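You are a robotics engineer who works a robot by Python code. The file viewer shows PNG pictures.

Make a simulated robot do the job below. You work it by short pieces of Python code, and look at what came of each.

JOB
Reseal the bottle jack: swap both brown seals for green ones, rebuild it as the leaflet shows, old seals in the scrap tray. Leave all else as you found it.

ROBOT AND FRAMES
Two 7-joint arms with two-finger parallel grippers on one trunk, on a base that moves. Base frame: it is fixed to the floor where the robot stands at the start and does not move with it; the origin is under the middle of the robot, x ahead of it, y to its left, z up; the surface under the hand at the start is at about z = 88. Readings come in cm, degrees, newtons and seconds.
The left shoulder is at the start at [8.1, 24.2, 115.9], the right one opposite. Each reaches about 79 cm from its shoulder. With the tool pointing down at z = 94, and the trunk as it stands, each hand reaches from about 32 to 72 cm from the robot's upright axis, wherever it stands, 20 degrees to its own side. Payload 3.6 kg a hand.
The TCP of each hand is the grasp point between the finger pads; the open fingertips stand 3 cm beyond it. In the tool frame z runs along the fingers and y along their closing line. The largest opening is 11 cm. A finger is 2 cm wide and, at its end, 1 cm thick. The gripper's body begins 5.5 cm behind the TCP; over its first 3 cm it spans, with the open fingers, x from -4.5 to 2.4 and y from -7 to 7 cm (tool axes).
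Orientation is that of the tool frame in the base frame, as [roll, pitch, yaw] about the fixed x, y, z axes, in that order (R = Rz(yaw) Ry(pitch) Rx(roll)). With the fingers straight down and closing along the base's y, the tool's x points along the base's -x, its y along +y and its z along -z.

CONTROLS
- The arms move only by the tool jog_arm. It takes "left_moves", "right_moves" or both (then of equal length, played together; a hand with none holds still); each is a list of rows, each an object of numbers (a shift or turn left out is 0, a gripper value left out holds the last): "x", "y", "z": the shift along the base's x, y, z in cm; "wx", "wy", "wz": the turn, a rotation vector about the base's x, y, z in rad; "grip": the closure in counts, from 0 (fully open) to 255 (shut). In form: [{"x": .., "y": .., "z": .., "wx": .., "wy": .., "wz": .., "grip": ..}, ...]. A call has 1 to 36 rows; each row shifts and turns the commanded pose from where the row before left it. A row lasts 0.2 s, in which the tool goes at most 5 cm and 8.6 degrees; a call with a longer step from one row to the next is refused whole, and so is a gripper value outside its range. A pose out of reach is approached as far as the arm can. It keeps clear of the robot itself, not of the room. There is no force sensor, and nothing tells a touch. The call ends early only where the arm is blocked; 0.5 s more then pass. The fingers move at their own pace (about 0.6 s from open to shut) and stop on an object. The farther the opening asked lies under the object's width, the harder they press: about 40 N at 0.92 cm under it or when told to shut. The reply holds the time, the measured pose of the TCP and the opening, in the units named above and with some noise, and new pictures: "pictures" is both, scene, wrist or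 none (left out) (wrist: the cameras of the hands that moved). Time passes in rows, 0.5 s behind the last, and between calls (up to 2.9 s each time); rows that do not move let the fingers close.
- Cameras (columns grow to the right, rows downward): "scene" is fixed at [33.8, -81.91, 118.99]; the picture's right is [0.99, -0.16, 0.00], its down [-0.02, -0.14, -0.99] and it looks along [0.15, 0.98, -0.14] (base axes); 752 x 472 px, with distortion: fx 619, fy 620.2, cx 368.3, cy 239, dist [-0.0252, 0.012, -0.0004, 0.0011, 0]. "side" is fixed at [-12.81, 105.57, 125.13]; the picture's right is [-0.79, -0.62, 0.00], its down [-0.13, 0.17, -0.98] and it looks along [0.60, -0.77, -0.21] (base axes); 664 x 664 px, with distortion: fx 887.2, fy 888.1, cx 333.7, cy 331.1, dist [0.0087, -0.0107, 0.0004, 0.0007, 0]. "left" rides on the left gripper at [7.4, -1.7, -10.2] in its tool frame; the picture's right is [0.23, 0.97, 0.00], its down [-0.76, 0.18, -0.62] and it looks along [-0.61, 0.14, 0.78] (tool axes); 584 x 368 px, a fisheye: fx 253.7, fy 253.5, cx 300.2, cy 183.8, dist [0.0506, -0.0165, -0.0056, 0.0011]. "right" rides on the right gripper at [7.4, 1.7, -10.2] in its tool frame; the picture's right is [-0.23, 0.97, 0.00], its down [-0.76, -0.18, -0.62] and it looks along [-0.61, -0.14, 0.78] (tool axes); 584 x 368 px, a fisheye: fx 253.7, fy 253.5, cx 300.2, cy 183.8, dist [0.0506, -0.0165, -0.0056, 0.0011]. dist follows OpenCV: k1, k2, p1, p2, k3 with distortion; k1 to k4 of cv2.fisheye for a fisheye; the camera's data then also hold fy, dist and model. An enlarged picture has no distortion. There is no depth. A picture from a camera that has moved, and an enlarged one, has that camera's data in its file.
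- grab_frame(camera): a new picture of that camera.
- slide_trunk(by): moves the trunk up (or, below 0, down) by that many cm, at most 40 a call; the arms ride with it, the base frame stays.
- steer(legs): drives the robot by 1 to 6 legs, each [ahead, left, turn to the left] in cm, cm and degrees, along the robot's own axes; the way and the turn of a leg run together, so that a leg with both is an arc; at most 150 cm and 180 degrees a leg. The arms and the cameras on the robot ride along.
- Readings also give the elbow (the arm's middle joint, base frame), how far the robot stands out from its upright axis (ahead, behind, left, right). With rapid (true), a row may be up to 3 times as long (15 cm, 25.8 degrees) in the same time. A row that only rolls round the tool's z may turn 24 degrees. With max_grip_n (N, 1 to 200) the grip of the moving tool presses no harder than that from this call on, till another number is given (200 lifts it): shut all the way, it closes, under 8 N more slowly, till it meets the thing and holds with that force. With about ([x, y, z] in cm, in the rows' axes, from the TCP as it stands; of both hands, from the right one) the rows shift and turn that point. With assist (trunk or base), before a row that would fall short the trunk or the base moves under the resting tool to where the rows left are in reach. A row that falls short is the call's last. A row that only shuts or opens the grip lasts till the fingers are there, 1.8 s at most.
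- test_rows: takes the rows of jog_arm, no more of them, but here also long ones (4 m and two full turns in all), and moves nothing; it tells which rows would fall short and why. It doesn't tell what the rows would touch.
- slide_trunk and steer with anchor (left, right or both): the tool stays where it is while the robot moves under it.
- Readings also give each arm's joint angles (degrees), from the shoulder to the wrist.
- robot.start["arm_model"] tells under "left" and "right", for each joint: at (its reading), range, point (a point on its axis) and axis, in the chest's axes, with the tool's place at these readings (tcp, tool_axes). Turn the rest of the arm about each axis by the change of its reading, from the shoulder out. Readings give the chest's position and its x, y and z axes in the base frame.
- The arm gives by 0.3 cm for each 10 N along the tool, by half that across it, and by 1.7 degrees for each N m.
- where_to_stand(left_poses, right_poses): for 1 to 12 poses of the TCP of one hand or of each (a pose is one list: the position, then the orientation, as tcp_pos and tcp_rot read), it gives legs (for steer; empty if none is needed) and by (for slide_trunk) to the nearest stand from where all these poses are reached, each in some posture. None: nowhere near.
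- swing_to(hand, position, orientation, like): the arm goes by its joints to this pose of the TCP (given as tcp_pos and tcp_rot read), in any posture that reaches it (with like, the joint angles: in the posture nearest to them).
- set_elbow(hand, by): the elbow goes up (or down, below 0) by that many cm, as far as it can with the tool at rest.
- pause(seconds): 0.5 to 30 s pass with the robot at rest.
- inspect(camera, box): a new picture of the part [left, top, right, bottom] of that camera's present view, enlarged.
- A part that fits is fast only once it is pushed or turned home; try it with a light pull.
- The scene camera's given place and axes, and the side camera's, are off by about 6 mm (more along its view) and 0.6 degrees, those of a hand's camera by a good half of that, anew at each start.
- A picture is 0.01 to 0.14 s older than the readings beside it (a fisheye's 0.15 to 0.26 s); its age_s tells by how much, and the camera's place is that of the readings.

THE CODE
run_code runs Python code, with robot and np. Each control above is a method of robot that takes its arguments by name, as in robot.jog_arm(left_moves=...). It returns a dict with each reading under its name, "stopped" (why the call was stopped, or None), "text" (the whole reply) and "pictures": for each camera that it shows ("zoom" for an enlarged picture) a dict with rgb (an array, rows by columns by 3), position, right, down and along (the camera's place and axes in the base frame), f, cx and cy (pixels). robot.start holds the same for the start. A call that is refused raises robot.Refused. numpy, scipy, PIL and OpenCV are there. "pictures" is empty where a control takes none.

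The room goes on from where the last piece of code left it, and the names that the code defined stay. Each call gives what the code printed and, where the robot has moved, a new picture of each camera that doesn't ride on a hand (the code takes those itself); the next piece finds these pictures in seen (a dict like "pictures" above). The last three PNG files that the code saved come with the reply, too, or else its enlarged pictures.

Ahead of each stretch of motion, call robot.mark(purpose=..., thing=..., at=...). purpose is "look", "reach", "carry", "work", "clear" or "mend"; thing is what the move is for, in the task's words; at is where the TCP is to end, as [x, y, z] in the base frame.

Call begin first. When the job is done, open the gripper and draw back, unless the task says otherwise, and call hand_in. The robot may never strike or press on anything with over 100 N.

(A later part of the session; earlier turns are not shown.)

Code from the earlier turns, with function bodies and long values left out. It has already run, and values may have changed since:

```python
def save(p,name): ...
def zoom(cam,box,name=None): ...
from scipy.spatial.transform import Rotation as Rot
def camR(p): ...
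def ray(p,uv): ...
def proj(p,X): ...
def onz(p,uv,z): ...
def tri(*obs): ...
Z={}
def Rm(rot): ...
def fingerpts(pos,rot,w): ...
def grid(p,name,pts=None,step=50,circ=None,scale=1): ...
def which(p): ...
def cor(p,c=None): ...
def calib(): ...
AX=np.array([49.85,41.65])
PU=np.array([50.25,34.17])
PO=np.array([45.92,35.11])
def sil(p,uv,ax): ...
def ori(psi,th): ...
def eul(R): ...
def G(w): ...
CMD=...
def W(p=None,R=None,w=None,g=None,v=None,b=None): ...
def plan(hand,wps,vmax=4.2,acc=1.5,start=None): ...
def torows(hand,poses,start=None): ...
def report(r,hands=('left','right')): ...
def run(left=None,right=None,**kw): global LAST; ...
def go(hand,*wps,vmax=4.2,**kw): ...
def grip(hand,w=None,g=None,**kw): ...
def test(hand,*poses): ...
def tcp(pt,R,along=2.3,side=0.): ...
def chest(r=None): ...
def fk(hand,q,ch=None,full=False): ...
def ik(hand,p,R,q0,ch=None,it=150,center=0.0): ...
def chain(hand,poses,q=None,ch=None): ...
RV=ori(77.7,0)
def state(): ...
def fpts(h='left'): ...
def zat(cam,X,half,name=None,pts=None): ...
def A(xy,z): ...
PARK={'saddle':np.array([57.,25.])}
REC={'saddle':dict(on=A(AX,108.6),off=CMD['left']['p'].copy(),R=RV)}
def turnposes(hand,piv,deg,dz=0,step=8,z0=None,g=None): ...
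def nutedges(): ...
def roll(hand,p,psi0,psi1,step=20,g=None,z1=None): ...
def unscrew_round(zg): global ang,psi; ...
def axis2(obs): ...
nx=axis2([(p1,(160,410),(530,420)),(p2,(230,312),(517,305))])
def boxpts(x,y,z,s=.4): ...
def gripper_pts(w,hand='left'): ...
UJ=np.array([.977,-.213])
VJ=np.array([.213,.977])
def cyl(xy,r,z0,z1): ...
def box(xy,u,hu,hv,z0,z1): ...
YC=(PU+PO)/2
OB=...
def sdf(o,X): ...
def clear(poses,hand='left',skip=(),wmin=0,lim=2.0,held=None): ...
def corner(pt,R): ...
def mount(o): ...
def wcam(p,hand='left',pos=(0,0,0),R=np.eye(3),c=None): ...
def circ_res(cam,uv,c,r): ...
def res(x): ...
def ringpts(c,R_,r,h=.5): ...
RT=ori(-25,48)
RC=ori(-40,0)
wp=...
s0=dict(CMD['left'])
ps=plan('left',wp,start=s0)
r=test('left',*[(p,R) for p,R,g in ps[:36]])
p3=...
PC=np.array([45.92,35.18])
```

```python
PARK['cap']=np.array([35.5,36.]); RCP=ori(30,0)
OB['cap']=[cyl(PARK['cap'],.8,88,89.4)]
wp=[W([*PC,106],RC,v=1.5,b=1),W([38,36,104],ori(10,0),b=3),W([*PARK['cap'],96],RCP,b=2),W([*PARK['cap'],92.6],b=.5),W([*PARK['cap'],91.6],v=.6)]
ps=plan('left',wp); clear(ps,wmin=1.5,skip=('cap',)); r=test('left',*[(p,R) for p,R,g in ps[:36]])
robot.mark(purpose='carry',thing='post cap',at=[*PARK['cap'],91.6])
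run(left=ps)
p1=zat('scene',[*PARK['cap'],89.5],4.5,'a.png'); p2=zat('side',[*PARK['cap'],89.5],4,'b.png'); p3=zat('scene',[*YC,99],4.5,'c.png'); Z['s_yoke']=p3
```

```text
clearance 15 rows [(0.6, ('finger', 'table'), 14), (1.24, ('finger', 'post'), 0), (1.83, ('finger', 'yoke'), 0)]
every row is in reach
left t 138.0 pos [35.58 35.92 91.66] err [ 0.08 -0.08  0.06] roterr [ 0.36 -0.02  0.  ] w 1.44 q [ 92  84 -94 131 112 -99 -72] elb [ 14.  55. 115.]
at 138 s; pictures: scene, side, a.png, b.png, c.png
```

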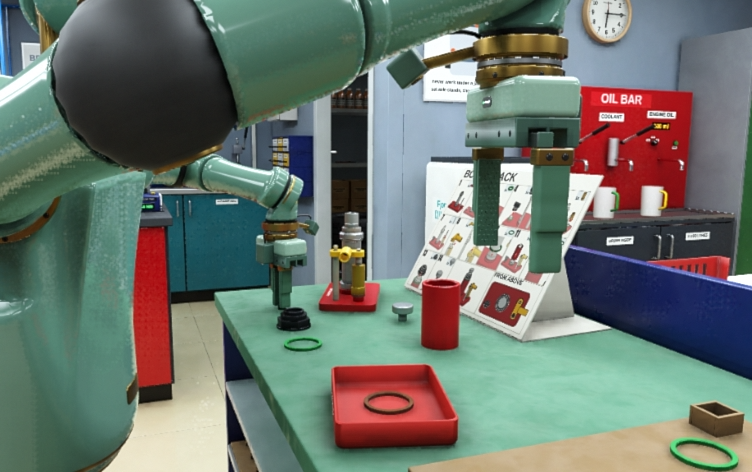

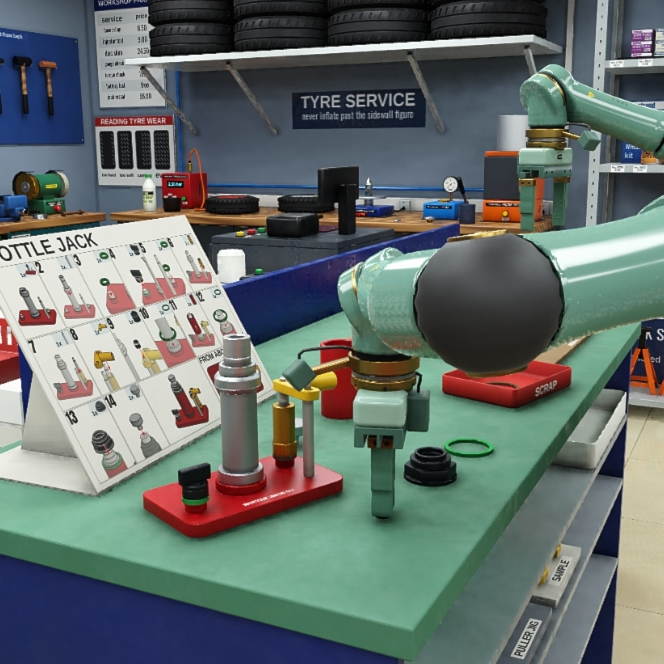

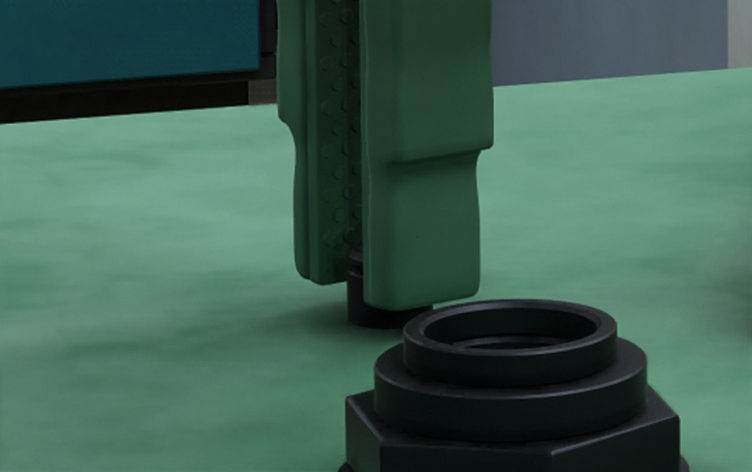

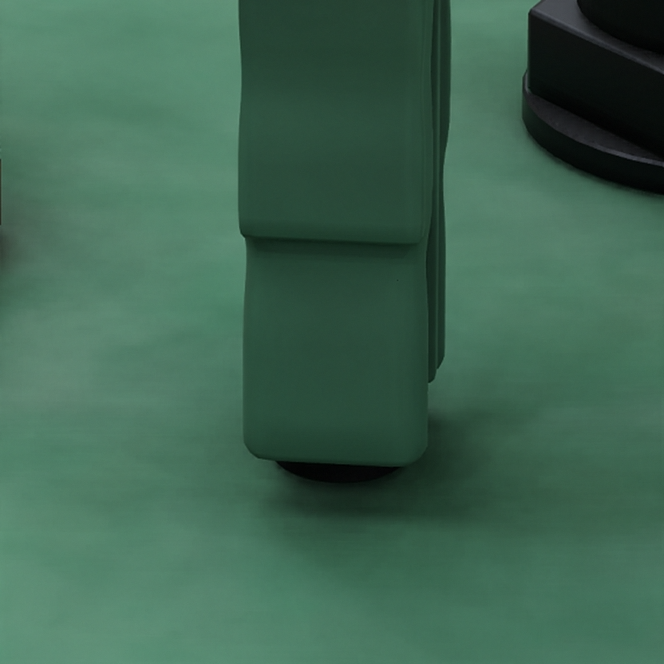

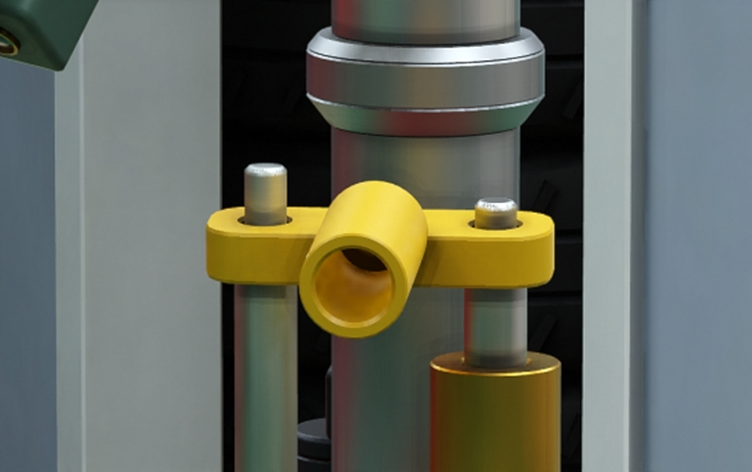

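```python
go('left',W([*PARK['cap'],91.48],v=.3))
REC['cap']['off']=CMD['left']['p'].copy(); REC['cap']['Roff']=RCP
robot.mark(purpose='clear',thing='post cap',at=[*PARK['cap'],96])
grip('left',w=3.0)
wp=[W([*PARK['cap'],96],RCP,v=3,b=2),W([39,35,106.5],ori(55,0),w=7.9,b=3),W([*YC+[0,.07],107],RV,b=2),W([*YC+[0,.07],101.55],v=1.5)]
ps=plan('left',wp); clear(ps); r=test('left',*[(p,R) for p,R,g in ps[:36]])
robot.mark(purpose='reach',thing='pump lever',at=[*YC,101.55])
run(left=ps)
p1=zat('scene',[*YC,99],4.5,'a.png',fpts()); p2=zat('side',[*YC,99],5,'b.png',fpts()); p3=zoom('left',[190,60,410,260],'c.png')
```

```text
left t 138.4 pos [35.59 35.92 91.66] err [ 0.09 -0.08  0.18] roterr [ 0.36 -0.02  0.  ] w 1.44 q [ 92  84 -94 131 112 -99 -72] elb [ 14.  55. 115.]
left t 139.1 pos [35.53 35.86 91.29] err [ 0.03 -0.14 -0.19] roterr [0.31 0.06 0.  ] w 3.06 q [ 92  84 -94 131 112 -98 -72] elb [ 14.  55. 115.]
clearance 14 rows [(0.58, ('finger', 'yoke'), 12), (0.72, ('finger', 'cap'), 0), (1.12, ('finger', 'plunger'), 13), (1.19, ('finger', 'post'), 13), (1.41, ('finger', 'table'), 0), (1.93, ('finger', 'barrel'), 13)]
every row is in reach
left t 142.3 pos [ 48.11  34.53 101.48] err [ 0.02 -0.18 -0.07] roterr [0.04 0.2  0.1 ] w 7.84 q [ 108   64  -92  104  133 -115  -24] elb [ 24.  51. 119.]
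at 142 s; pictures: scene, side, a.png, b.png, c.png
```

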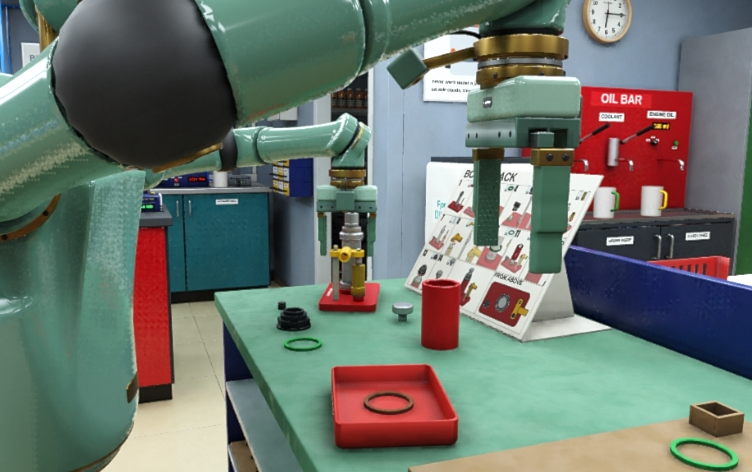

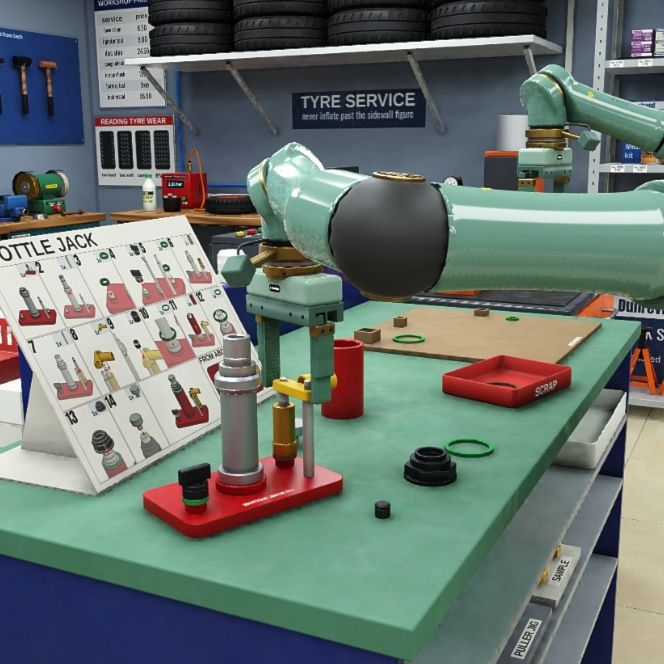

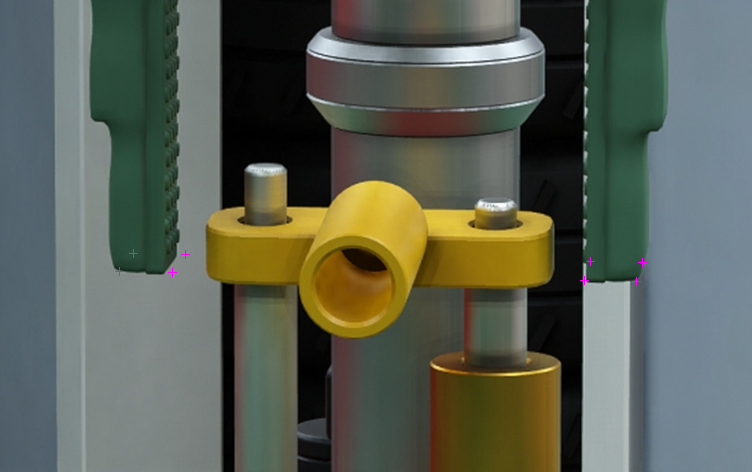

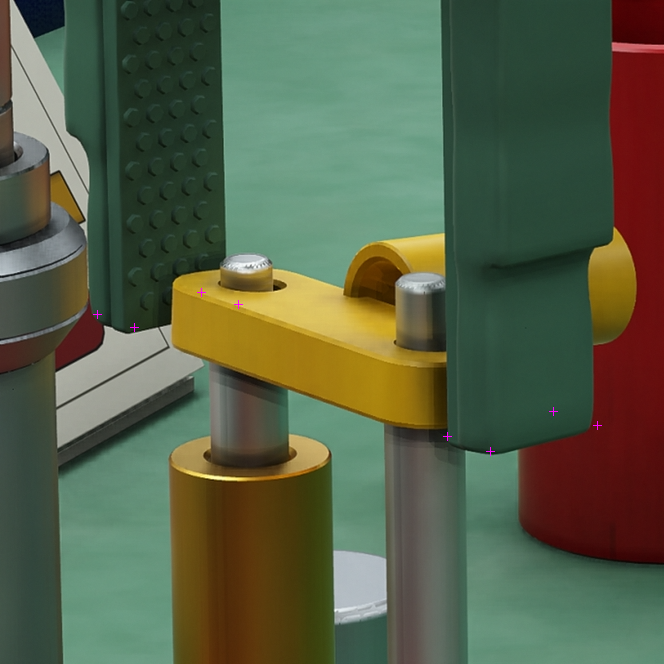

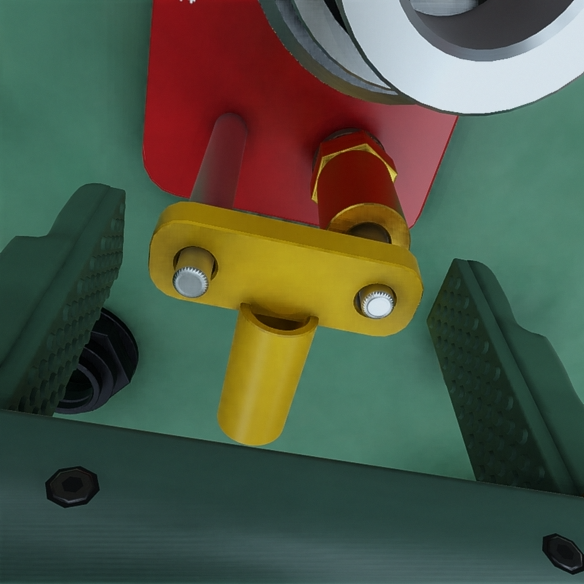

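```python
REC['cap']['off'][2]=91.6
grip('left',g=255)
REC['yoke']=dict(on=CMD['left']['p'].copy(),R=RV,ref=p3)
REC['yoke']['ref2']=zoom('left',[190,60,410,260])
robot.mark(purpose='work',thing='pump lever',at=[*YC,102.4])
go('left',W(CMD['left']['p']+[0,0,.85],v=.3))
p1=zat('scene',[*YC,99],4.5,'a.png'); p3=zoom('left',[190,60,410,260],'c.png')
```

```text
left t 143.3 pos [ 48.1   34.52 101.53] err [ 0.02 -0.19 -0.02] roterr [-0.03  0.31  0.2 ] w 6.53 q [ 108   64  -92  104  133 -115  -24] elb [ 24.  51. 119.]
left t 144.4 pos [ 48.01  34.69 102.3 ] err [-0.08 -0.02 -0.1 ] roterr [-0.03  0.31  0.2 ] w 6.53 q [ 109   64  -92  104  134 -116  -23] elb [ 24.  51. 119.]
at 144 s; pictures: scene, side, a.png, c.png
```

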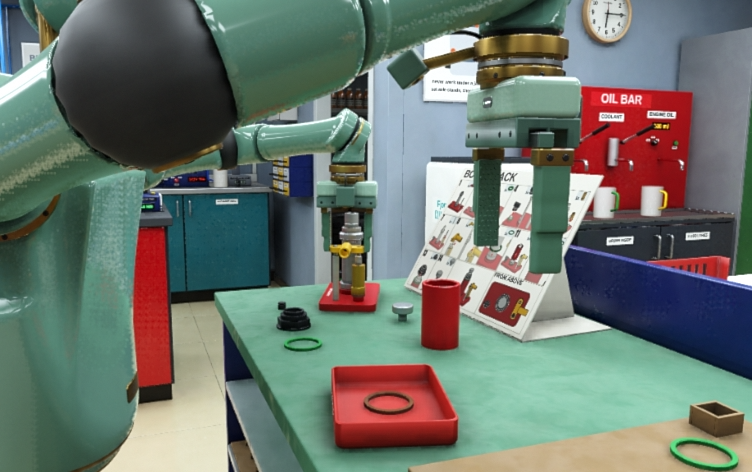

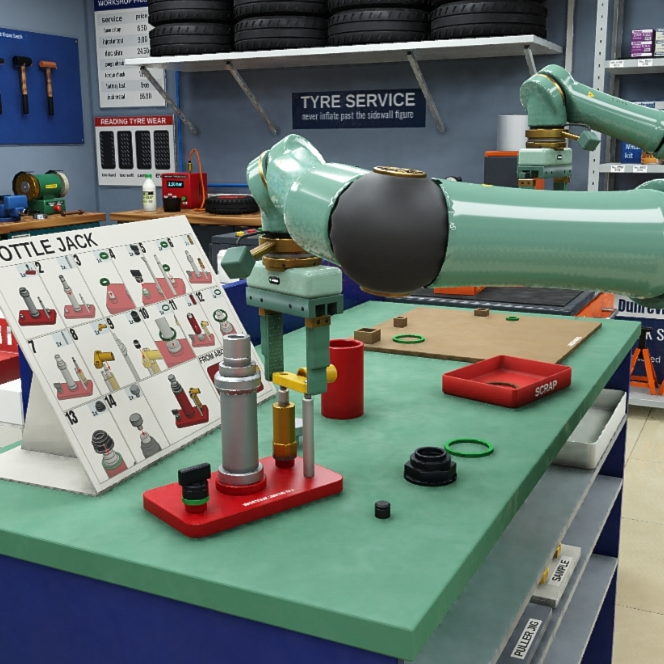

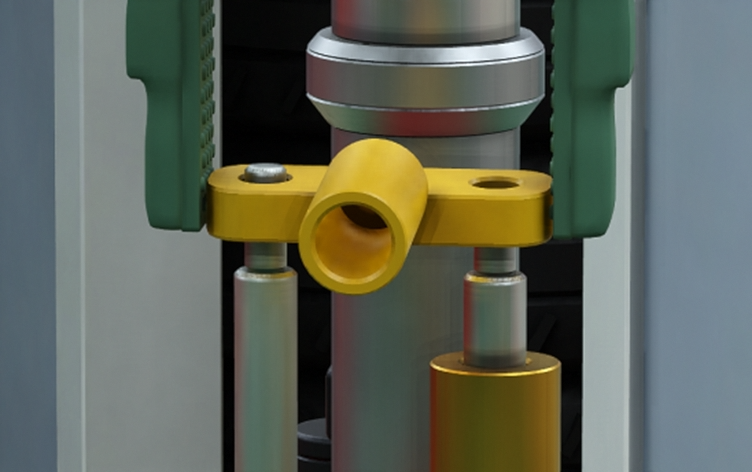

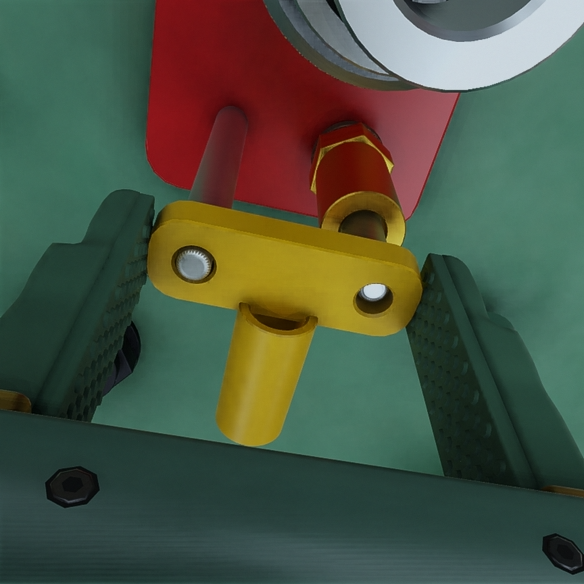

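```python
REC['yoke']['ref3']=p3
PARK['yoke']=np.array([46.8,20.])
RY=Rot.from_rotvec(np.radians(-6)*np.array([*VJ,0])).as_matrix()@RV
py=np.array([*PARK['yoke'],89.0])-RY[:,2]*2.6; print(py,RY[:,2])
OB['yoke']=[box(PARK['yoke'],UJ,3.35,.9,88,90),box(PARK['yoke']-VJ*2.5,UJ,1,2.4,88,90)]
wp=[W(REC['yoke']['on']+[0,0,3.8],RV,v=1.5,b=.8),W([47,25,104],b=3),W(py+[0,0,4],RY,b=2),W(py+[0,0,1],b=.5),W(py+[0,0,.1],v=.6)]
ps=plan('left',wp); clear(ps,wmin=6.5,skip=('yoke',)); r=test('left',*[(p,R) for p,R,g in ps[:36]])
robot.mark(purpose='carry',thing='pump lever',at=list(py))
run(left=ps)
p1=zat('scene',[*PARK['yoke'],89.5],4,'a.png'); p2=zat('side',[*PARK['yoke'],89.5],5.5,'b.png')
```

```text
[46.53 20.06 91.59] [ 0.1  -0.02 -0.99]
clearance 11 rows [(0.24, ('finger', 'table'), 10), (0.65, ('finger', 'post'), 0), (0.78, ('finger', 'plunger'), 0), (1.99, ('finger', 'nut'), 10)]
every row is in reach
left t 147.1 pos [46.59 20.03 91.48] err [ 0.06 -0.03 -0.21] roterr [0.14 0.17 0.4 ] w 6.53 q [ 96  48 -96 115 108 -96  -5] elb [ 31.  46. 114.]
at 147 s; pictures: scene, side, a.png, b.png
```

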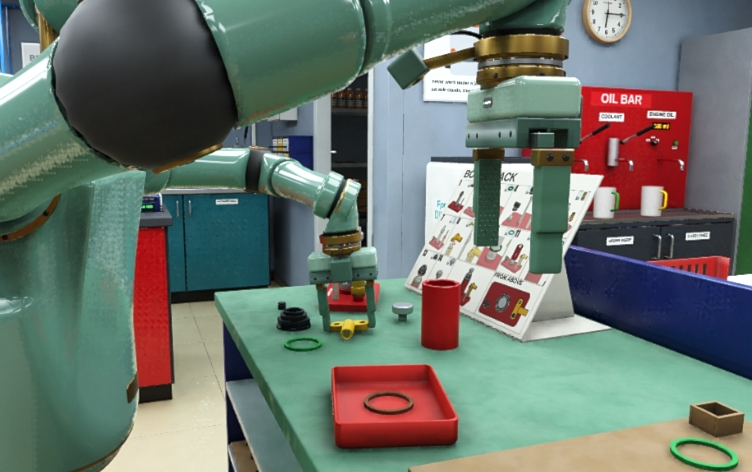

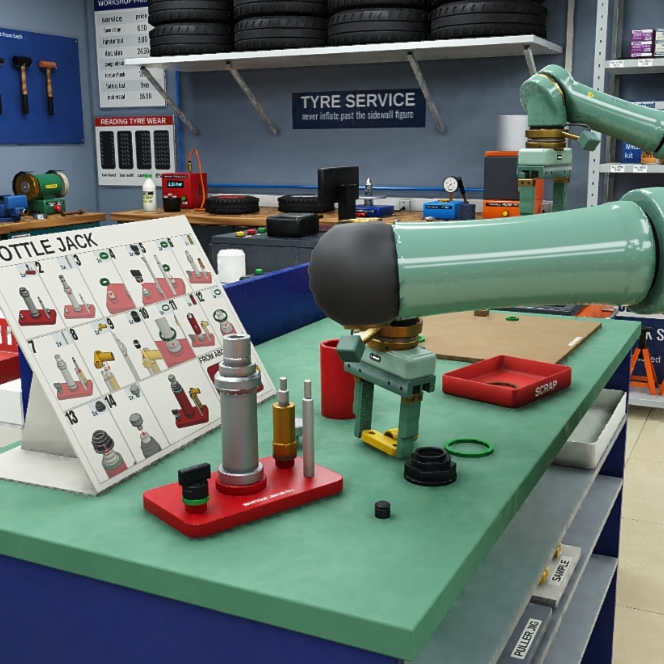

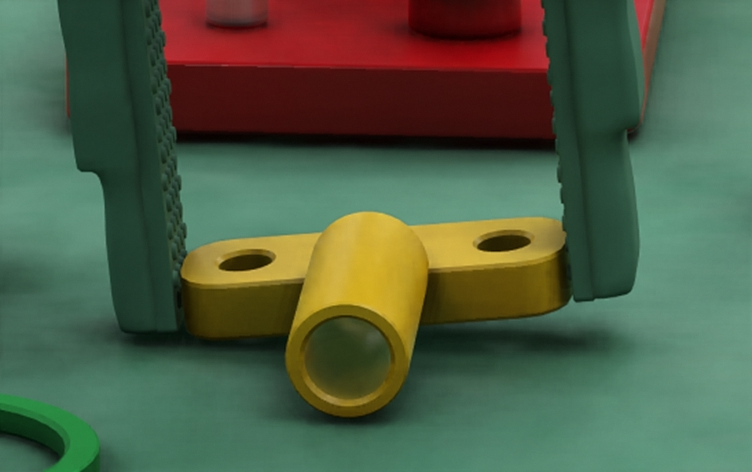

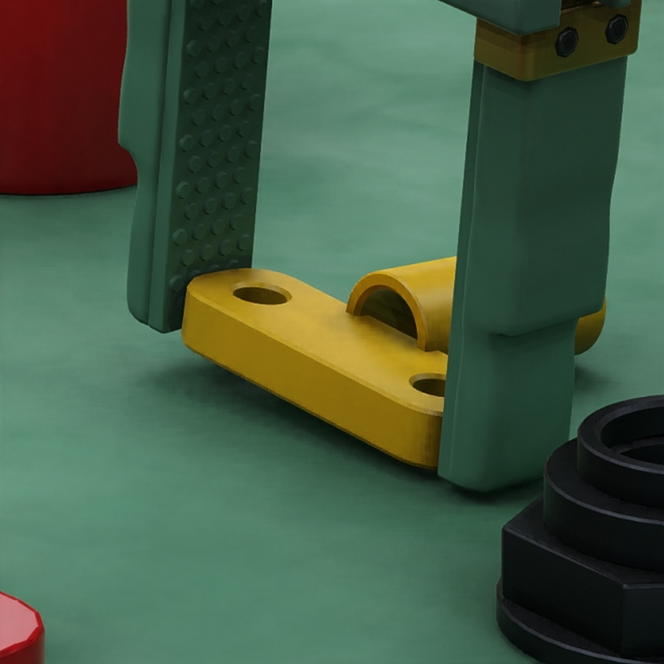

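```python
go('left',W(py+[0,0,.02],v=.3))
REC['yoke']['off']=CMD['left']['p'].copy(); REC['yoke']['Roff']=RY
robot.mark(purpose='clear',thing='pump lever',at=list(py+[0,0,4]))
grip('left',w=7.5)
wp=[W(py-RY[:,2]*3.5,RY,v=2.5,b=2),W([49,28,105],RV,w=3.0,b=3),W([*PU+[-.03,.08],105],b=1.5),W([*PU+[-.03,.08],100.0],v=1.5)]
ps=plan('left',wp); clear(ps); r=test('left',*[(p,R) for p,R,g in ps[:36]])
robot.mark(purpose='reach',thing='pump plunger',at=[*PU,100])
run(left=ps)
p1=zat('scene',[*PU,98],4.5,'a.png',fpts()); p2=zat('side',[*PU,98],5,'b.png',fpts()); p3=zat('scene',[*PARK['yoke'],89.5],4,'c.png')
```

```text
left t 147.5 pos [46.48 19.92 91.48] err [-0.05 -0.14 -0.13] roterr [0.34 0.13 0.3 ] w 6.53 q [ 96  48 -96 115 108 -95  -5] elb [ 31.  46. 114.]
left t 148.1 pos [46.44 19.93 91.52] err [-0.09 -0.13 -0.09] roterr [0.34 0.13 0.3 ] w 7.57 q [ 96  48 -96 115 108 -96  -5] elb [ 31.  46. 114.]
clearance 12 rows [(0.33, ('finger', 'yoke'), 0), (0.36, ('finger', 'barrel'), 11), (0.87, ('finger', 'plunger'), 11), (0.93, ('finger', 'post'), 11), (1.04, ('finger', 'table'), 0), (1.66, ('finger', 'nut'), 0)]
every row is in reach
left t 151.0 pos [50.22 34.02 99.86] err [ 0.   -0.23 -0.14] roterr [-0.02 -0.1   0.3 ] w 3.01 q [ 105   60  -92   99  130 -112  -26] elb [ 26.  50. 118.]
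at 151 s; pictures: scene, side, a.png, b.png, c.png
```

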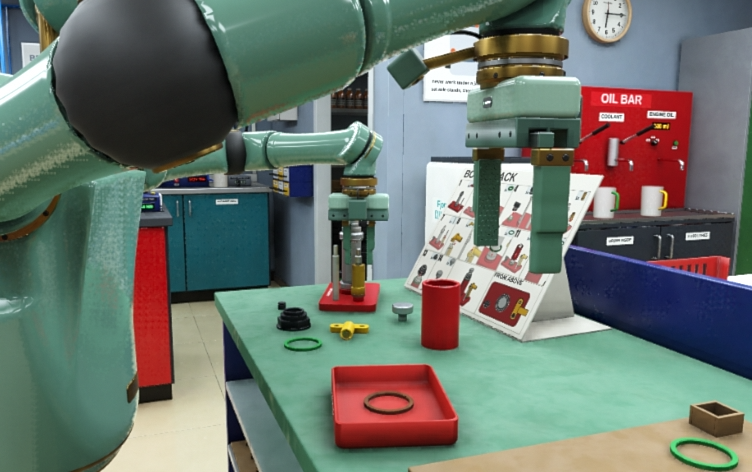

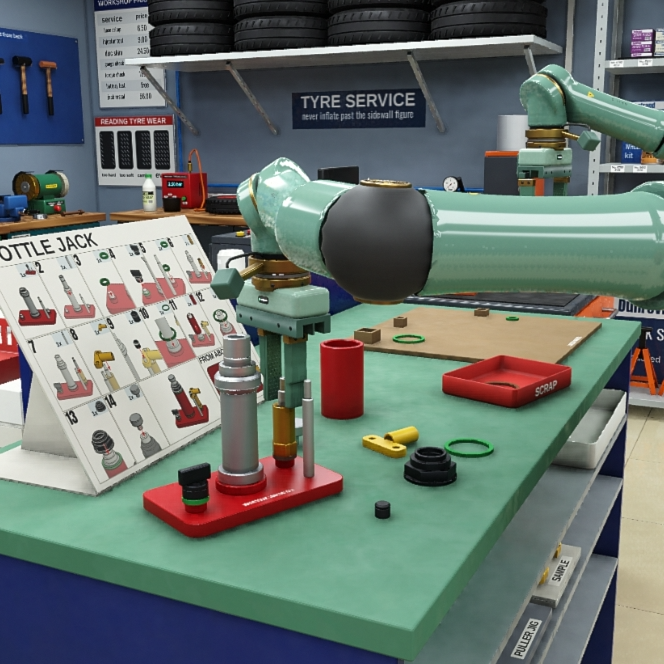

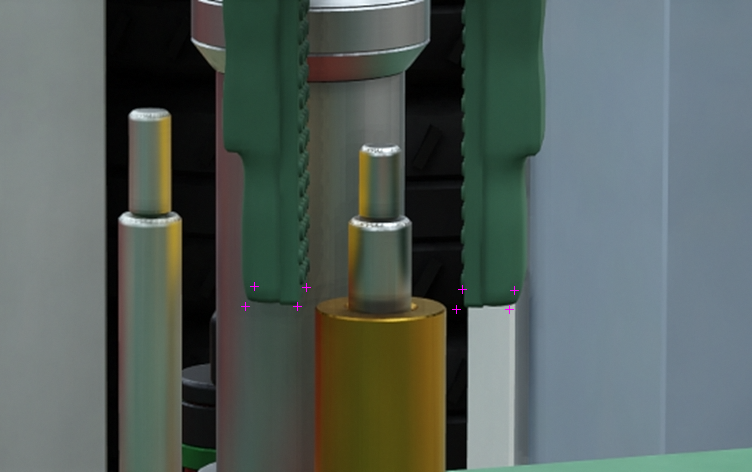

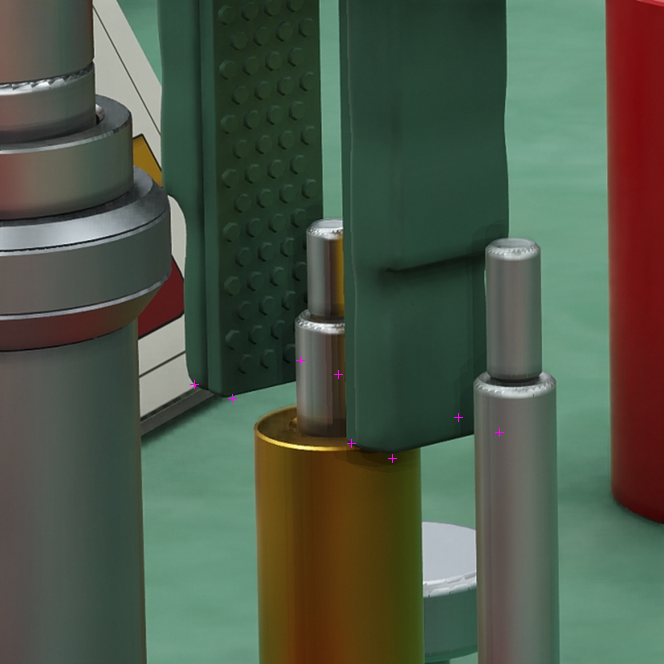

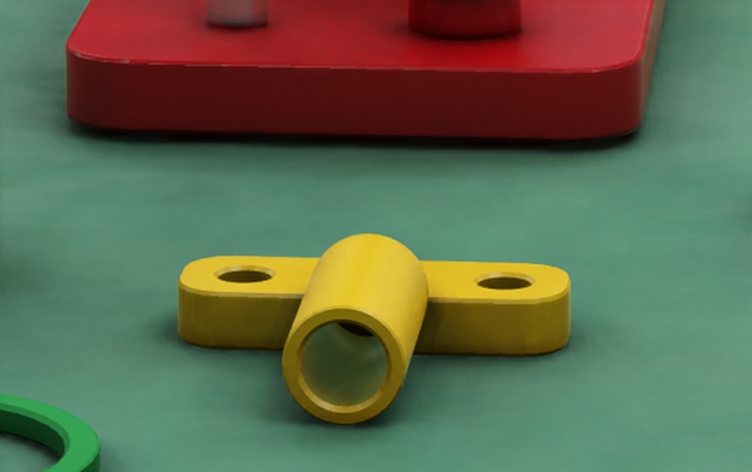

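```python
q=np.array([50.14,34.29,100.0])
run(left=[(q,RV,G(2)),(q,RV,255),(q,RV,255)])
REC['plunger']=dict(on=q.copy(),R=RV)
robot.mark(purpose='work',thing='pump plunger',at=[*PU,101])
go('left',W(q+[0,0,.9],v=.3))
p1=zat('scene',[*PU,96],6,'a.png'); p2=zat('side',[*PARK['yoke'],89.5],5.5,'b.png')
```

```text
left t 152.1 pos [50.16 34.11 99.83] err [ 0.02 -0.18 -0.17] roterr [-0.02 -0.1   0.3 ] w 1.1 q [ 105   61  -92  100  130 -112  -26] elb [ 26.  50. 118.]
left t 153.3 pos [ 50.26  34.14 100.71] err [ 0.12 -0.15 -0.19] roterr [-0.24 -0.15  0.1 ] w 1.1 q [ 106   61  -92   99  131 -114  -26] elb [ 26.  50. 118.]
at 153 s; pictures: scene, side, a.png, b.png
```

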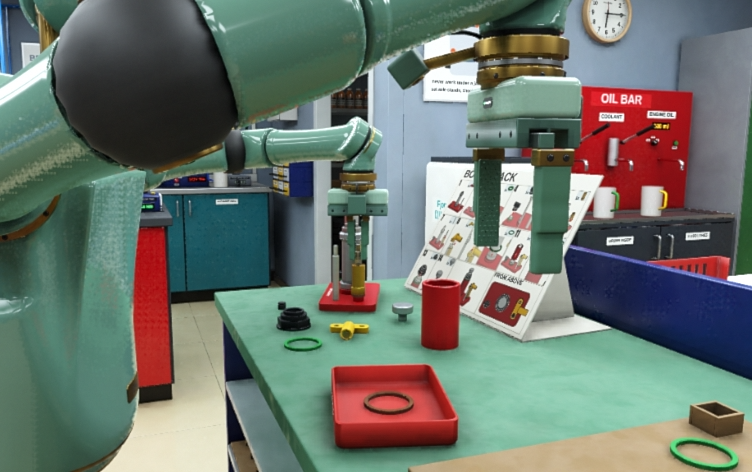

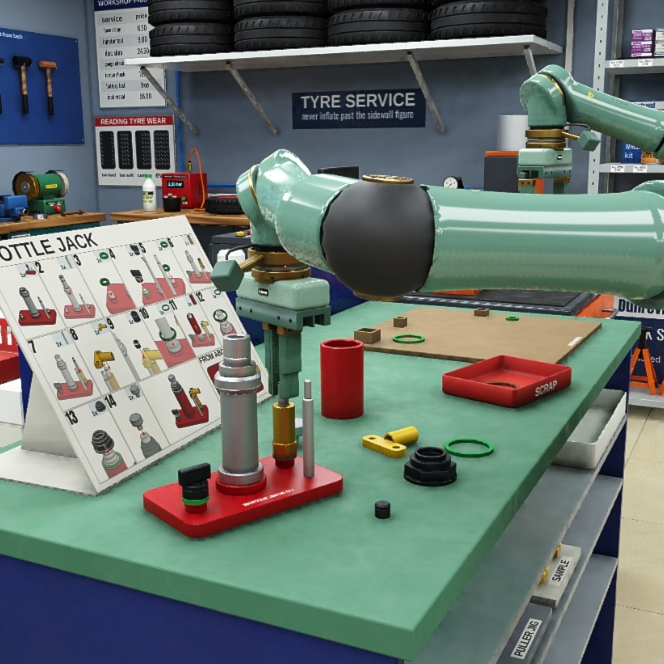

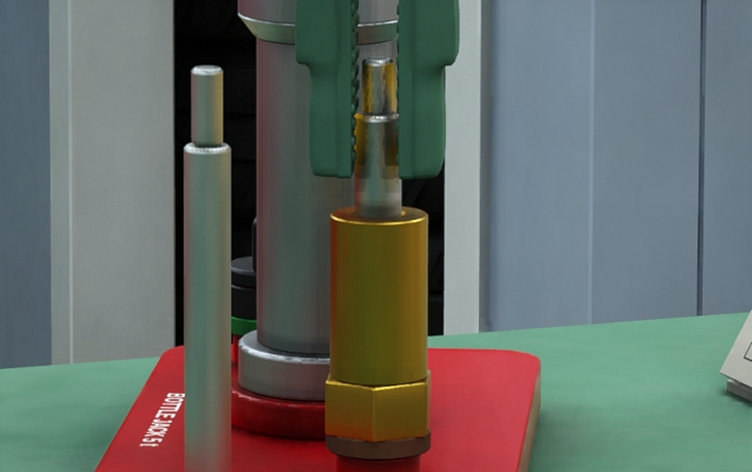

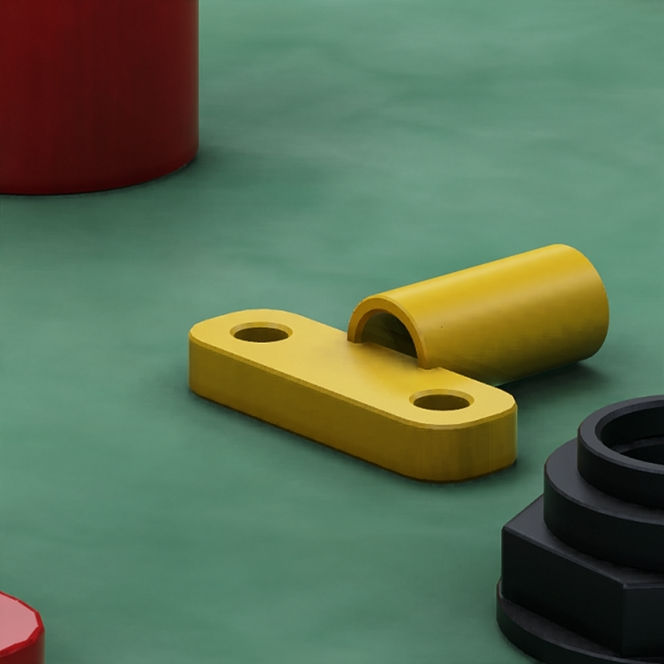

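```python
PN=np.array([37.42,24.0])
heldpl=np.array([[0,0,z] for z in np.arange(3,9,.5)])
wp=[W(q+[0,0,7.3],RV,v=2,b=1),W([46,27,106.5],b=3),W([*PN,104],b=2),W([*PN,100.8],v=2)]
ps=plan('left',wp); clear(ps,wmin=1.1,skip=('plunger',),held=heldpl); r=test('left',*[(p,R) for p,R,g in ps[:36]])
robot.mark(purpose='carry',thing='pump plunger',at=[*PN,95.5])
run(left=ps)
p1=zat('scene',[*PN,94],6,'a.png'); p2=zat('side',[*PN,94],6.5,'b.png'); p3=zat('side',[*PU,94],5.5,'c.png')
```

```text
clearance 11 rows [(-1.24, ('held', 'barrel'), 0), (1.3, ('held', 'nut'), 10), (1.43, ('held', 'stub'), 0)]
every row is in reach
left t 155.9 pos [ 37.47  23.92 100.67] err [ 0.05 -0.08 -0.13] roterr [ 0.17 -0.14  0.2 ] w 1.1 q [ 113   61  -97  132  132 -108    3] elb [ 26.  50. 120.]
at 156 s; pictures: scene, side, a.png, b.png, c.png
```

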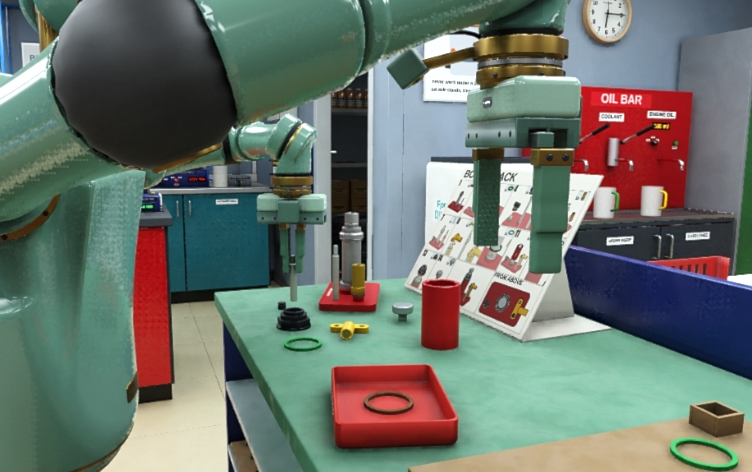

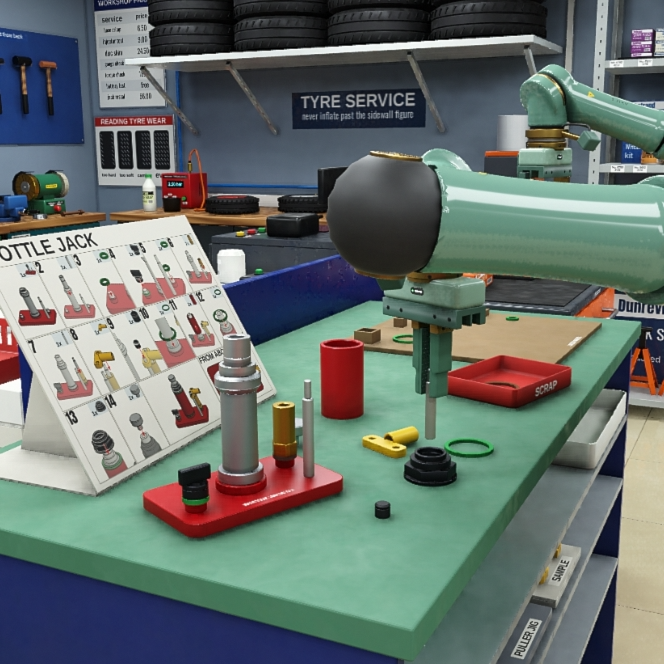

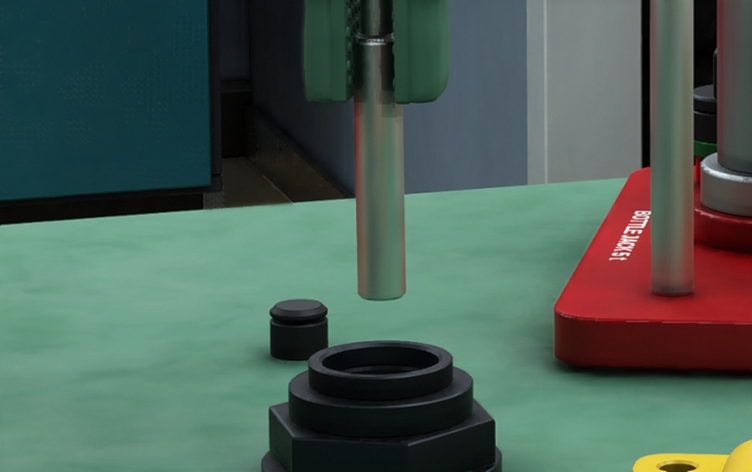

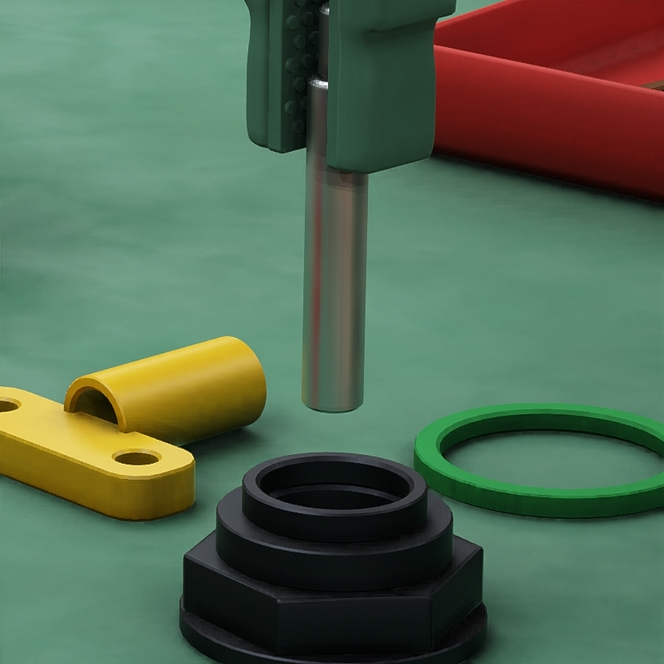

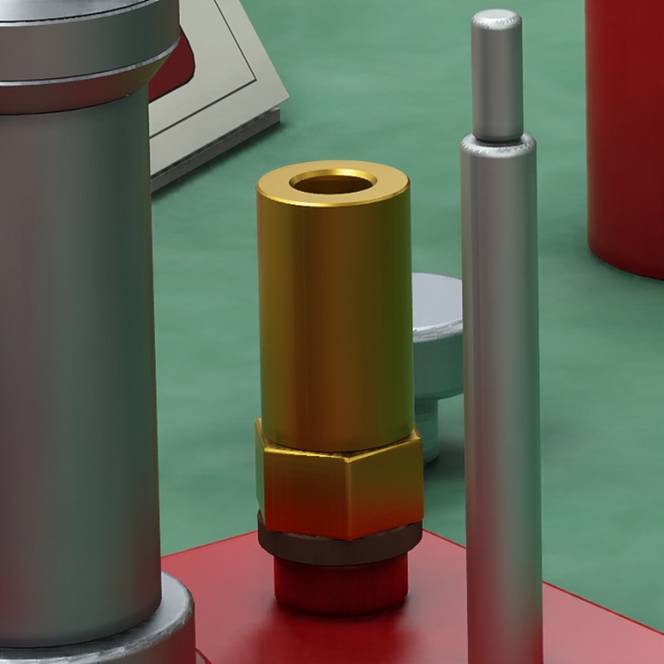

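```python
top=axis2([(p1,(354,110),(403,110)),(p2,(305,185),(367,185))]); bot=axis2([(p1,(358,290),(407,290)),(p2,(302,398),(364,400))])
print(top,bot,sil(p1,(358,294),bot),sil(p1,(407,294),bot),sil(p2,(302,401),bot),sil(p2,(364,402),bot), sil(p1,(355,41),top),sil(p2,(308,88),top))
print('nut',axis2([(p1,(308,357),(453,357)),(p2,(242,485),(428,487))]),sil(p2,(242,482),nx),sil(p1,(308,356),nx))
print('bore',sil(p3,(289,183),PU),sil(p3,(378,181),PU),'post top',sil(p3,(471,20),PO))
```

```text
[37.44 23.98] [37.48 23.89] (-0.61, 92.61) (0.61, 92.58) (-0.6, 92.61) (0.6, 92.63) (-0.56, 99.04) (-0.57, 98.96)
nut [37.41 23.88] (-1.81, 90.94) (-1.79, 91.06)
bore (-0.72, 96.64) (0.73, 96.64) post top (-0.42, 100.3)
at 156 s; pictures: none, as the robot has not moved
```

```python
go('left',W([*PN,97.2],v=2,b=.4),W([*PN,96.2],v=.5))
p0=zat('side',[*PN,93],5.5,'c.png')
REC['plunger']['off']=CMD['left']['p'].copy()
robot.mark(purpose='clear',thing='pump plunger',at=[*PN,101])
c=CMD['left']
run(left=[(c['p'],RV,G(1.0)),(c['p'],RV,G(1.4)),(c['p'],RV,G(3.0))])
p1=zat('scene',[*PN,93],5,'a.png'); p2=zat('side',[*PN,93],5.5,'b.png')
```

```text
left t 157.4 pos [37.35 23.74 96.21] err [-0.07 -0.26  0.01] roterr [ 0.17 -0.14  0.2 ] w 1.1 q [ 105   62  -98  133  122 -104    2] elb [ 25.  50. 117.]
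left t 158.7 pos [37.32 23.78 96.25] err [-0.1  -0.22  0.05] roterr [ 0.2  -0.04  0.2 ] w 2.99 q [ 105   62  -98  133  122 -104    2] elb [ 25.  50. 117.]
at 159 s; pictures: scene, side, c.png, a.png, b.png
```

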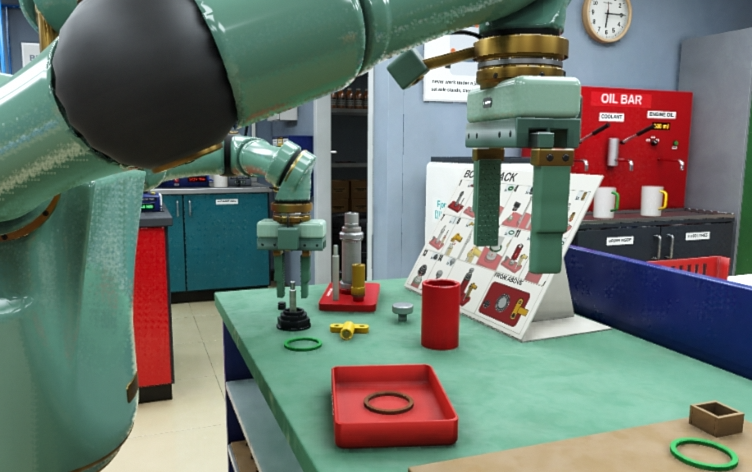

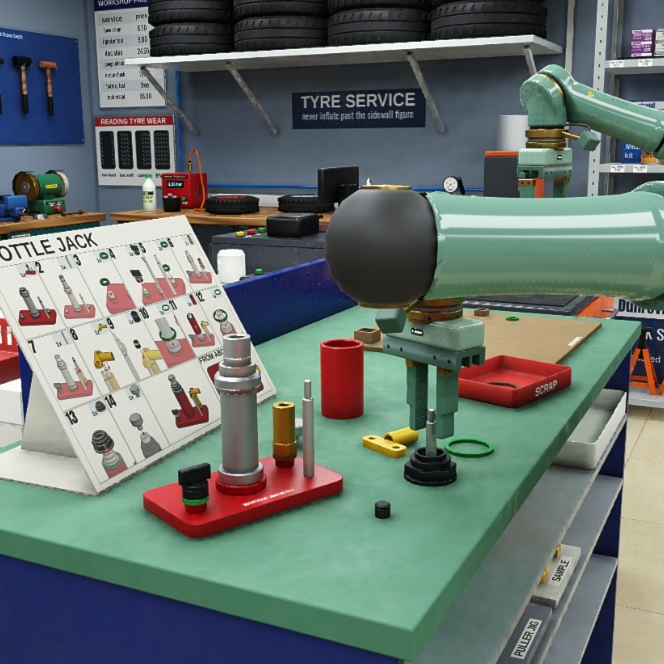

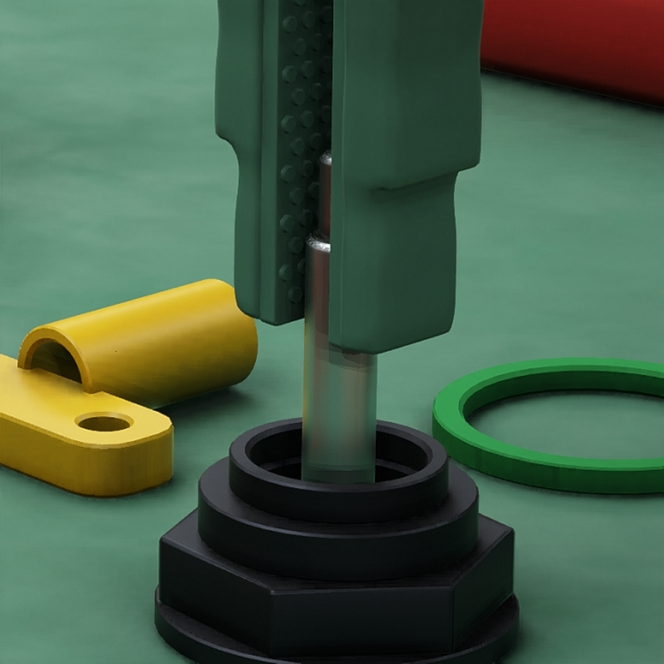

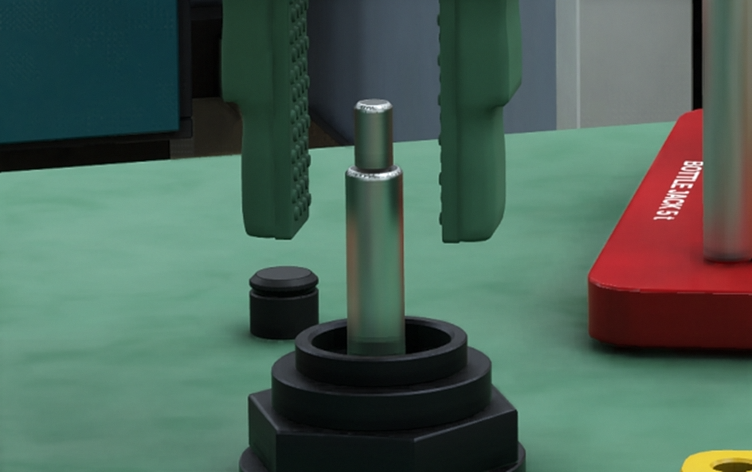

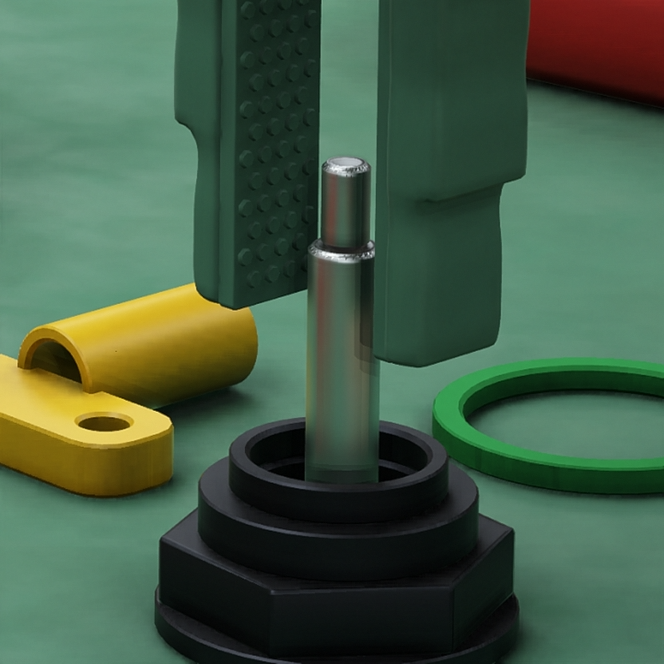

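```python
OB['plunger']=[cyl([37.35,23.8],.6,88,95.9)]
for z in (97.9,):
  for ps_ in (10,25,40,78,110,130,145):
    print(z,ps_,end=' '); clear([(np.array([*PU,z]),ori(ps_,0),G(3.6))],skip=('barrel','stub'))
for th in (10,15):
    R=ori(77.7,th); clear([(tcp([*PU,95.5],R,2.0),R,G(3.6))],skip=('barrel','stub'))
```

```text
97.9 10 clearance 1 rows [(-0.91, ('body', 'column'), 0), (1.31, ('finger', 'column'), 0)]
97.9 25 clearance 1 rows [(-1.0, ('body', 'column'), 0), (1.2, ('finger', 'column'), 0), (1.93, ('finger', 'post'), 0)]
97.9 40 clearance 1 rows [(0.45, ('body', 'column'), 0), (1.12, ('finger', 'post'), 0), (1.58, ('finger', 'column'), 0)]
97.9 78 clearance 1 rows [(0.5, ('finger', 'post'), 0), (1.08, ('cam', 'column'), 0)]
97.9 110 clearance 1 rows [(0.82, ('finger', 'post'), 0), (1.98, ('cam', 'column'), 0)]
97.9 130 clearance 1 rows [(1.7, ('body', 'column'), 0), (1.9, ('finger', 'post'), 0)]
97.9 145 clearance 1 rows [(0.51, ('body', 'column'), 0), (1.62, ('finger', 'column'), 0)]
clearance 1 rows [(0.49, ('finger', 'post'), 0), (1.96, ('cam', 'column'), 0)]
clearance 1 rows [(0.49, ('finger', 'post'), 0)]
at 159 s; pictures: none, as the robot has not moved
```

```python
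q=np.array([50.18,34.3,97.95])
wp=[W([*PN,101.5],RV,v=2.5,b=1.5),W([47,30,105],w=3.4,b=2),W([q[0],q[1],104.6],b=1.2),W(q,v=1.5)]
ps=plan('left',wp); clear(ps); r=test('left',*[(p,R) for p,R,g in ps[:36]])
robot.mark(purpose='reach',thing='pump barrel',at=list(q))
run(left=ps)
p1=zat('scene',[*PU,95],5,'a.png',fpts()); p2=zat('side',[*PU,95],5.5,'b.png',fpts()); p3=zat('side',[*AX,107],5.5,'c.png')
```

```text
clearance 13 rows [(0.21, ('finger', 'barrel'), 12), (0.48, ('finger', 'post'), 11.5), (0.89, ('finger', 'plunger'), 0.5), (1.13, ('cam', 'column'), 12)]
every row is in reach
left t 161.8 pos [50.21 34.06 97.77] err [ 0.03 -0.24 -0.18] roterr [-0.12 -0.08  0.  ] w 3.43 q [ 102   61  -91  100  127 -110  -28] elb [ 26.  50. 117.]
at 162 s; pictures: scene, side, a.png, b.png, c.png
```

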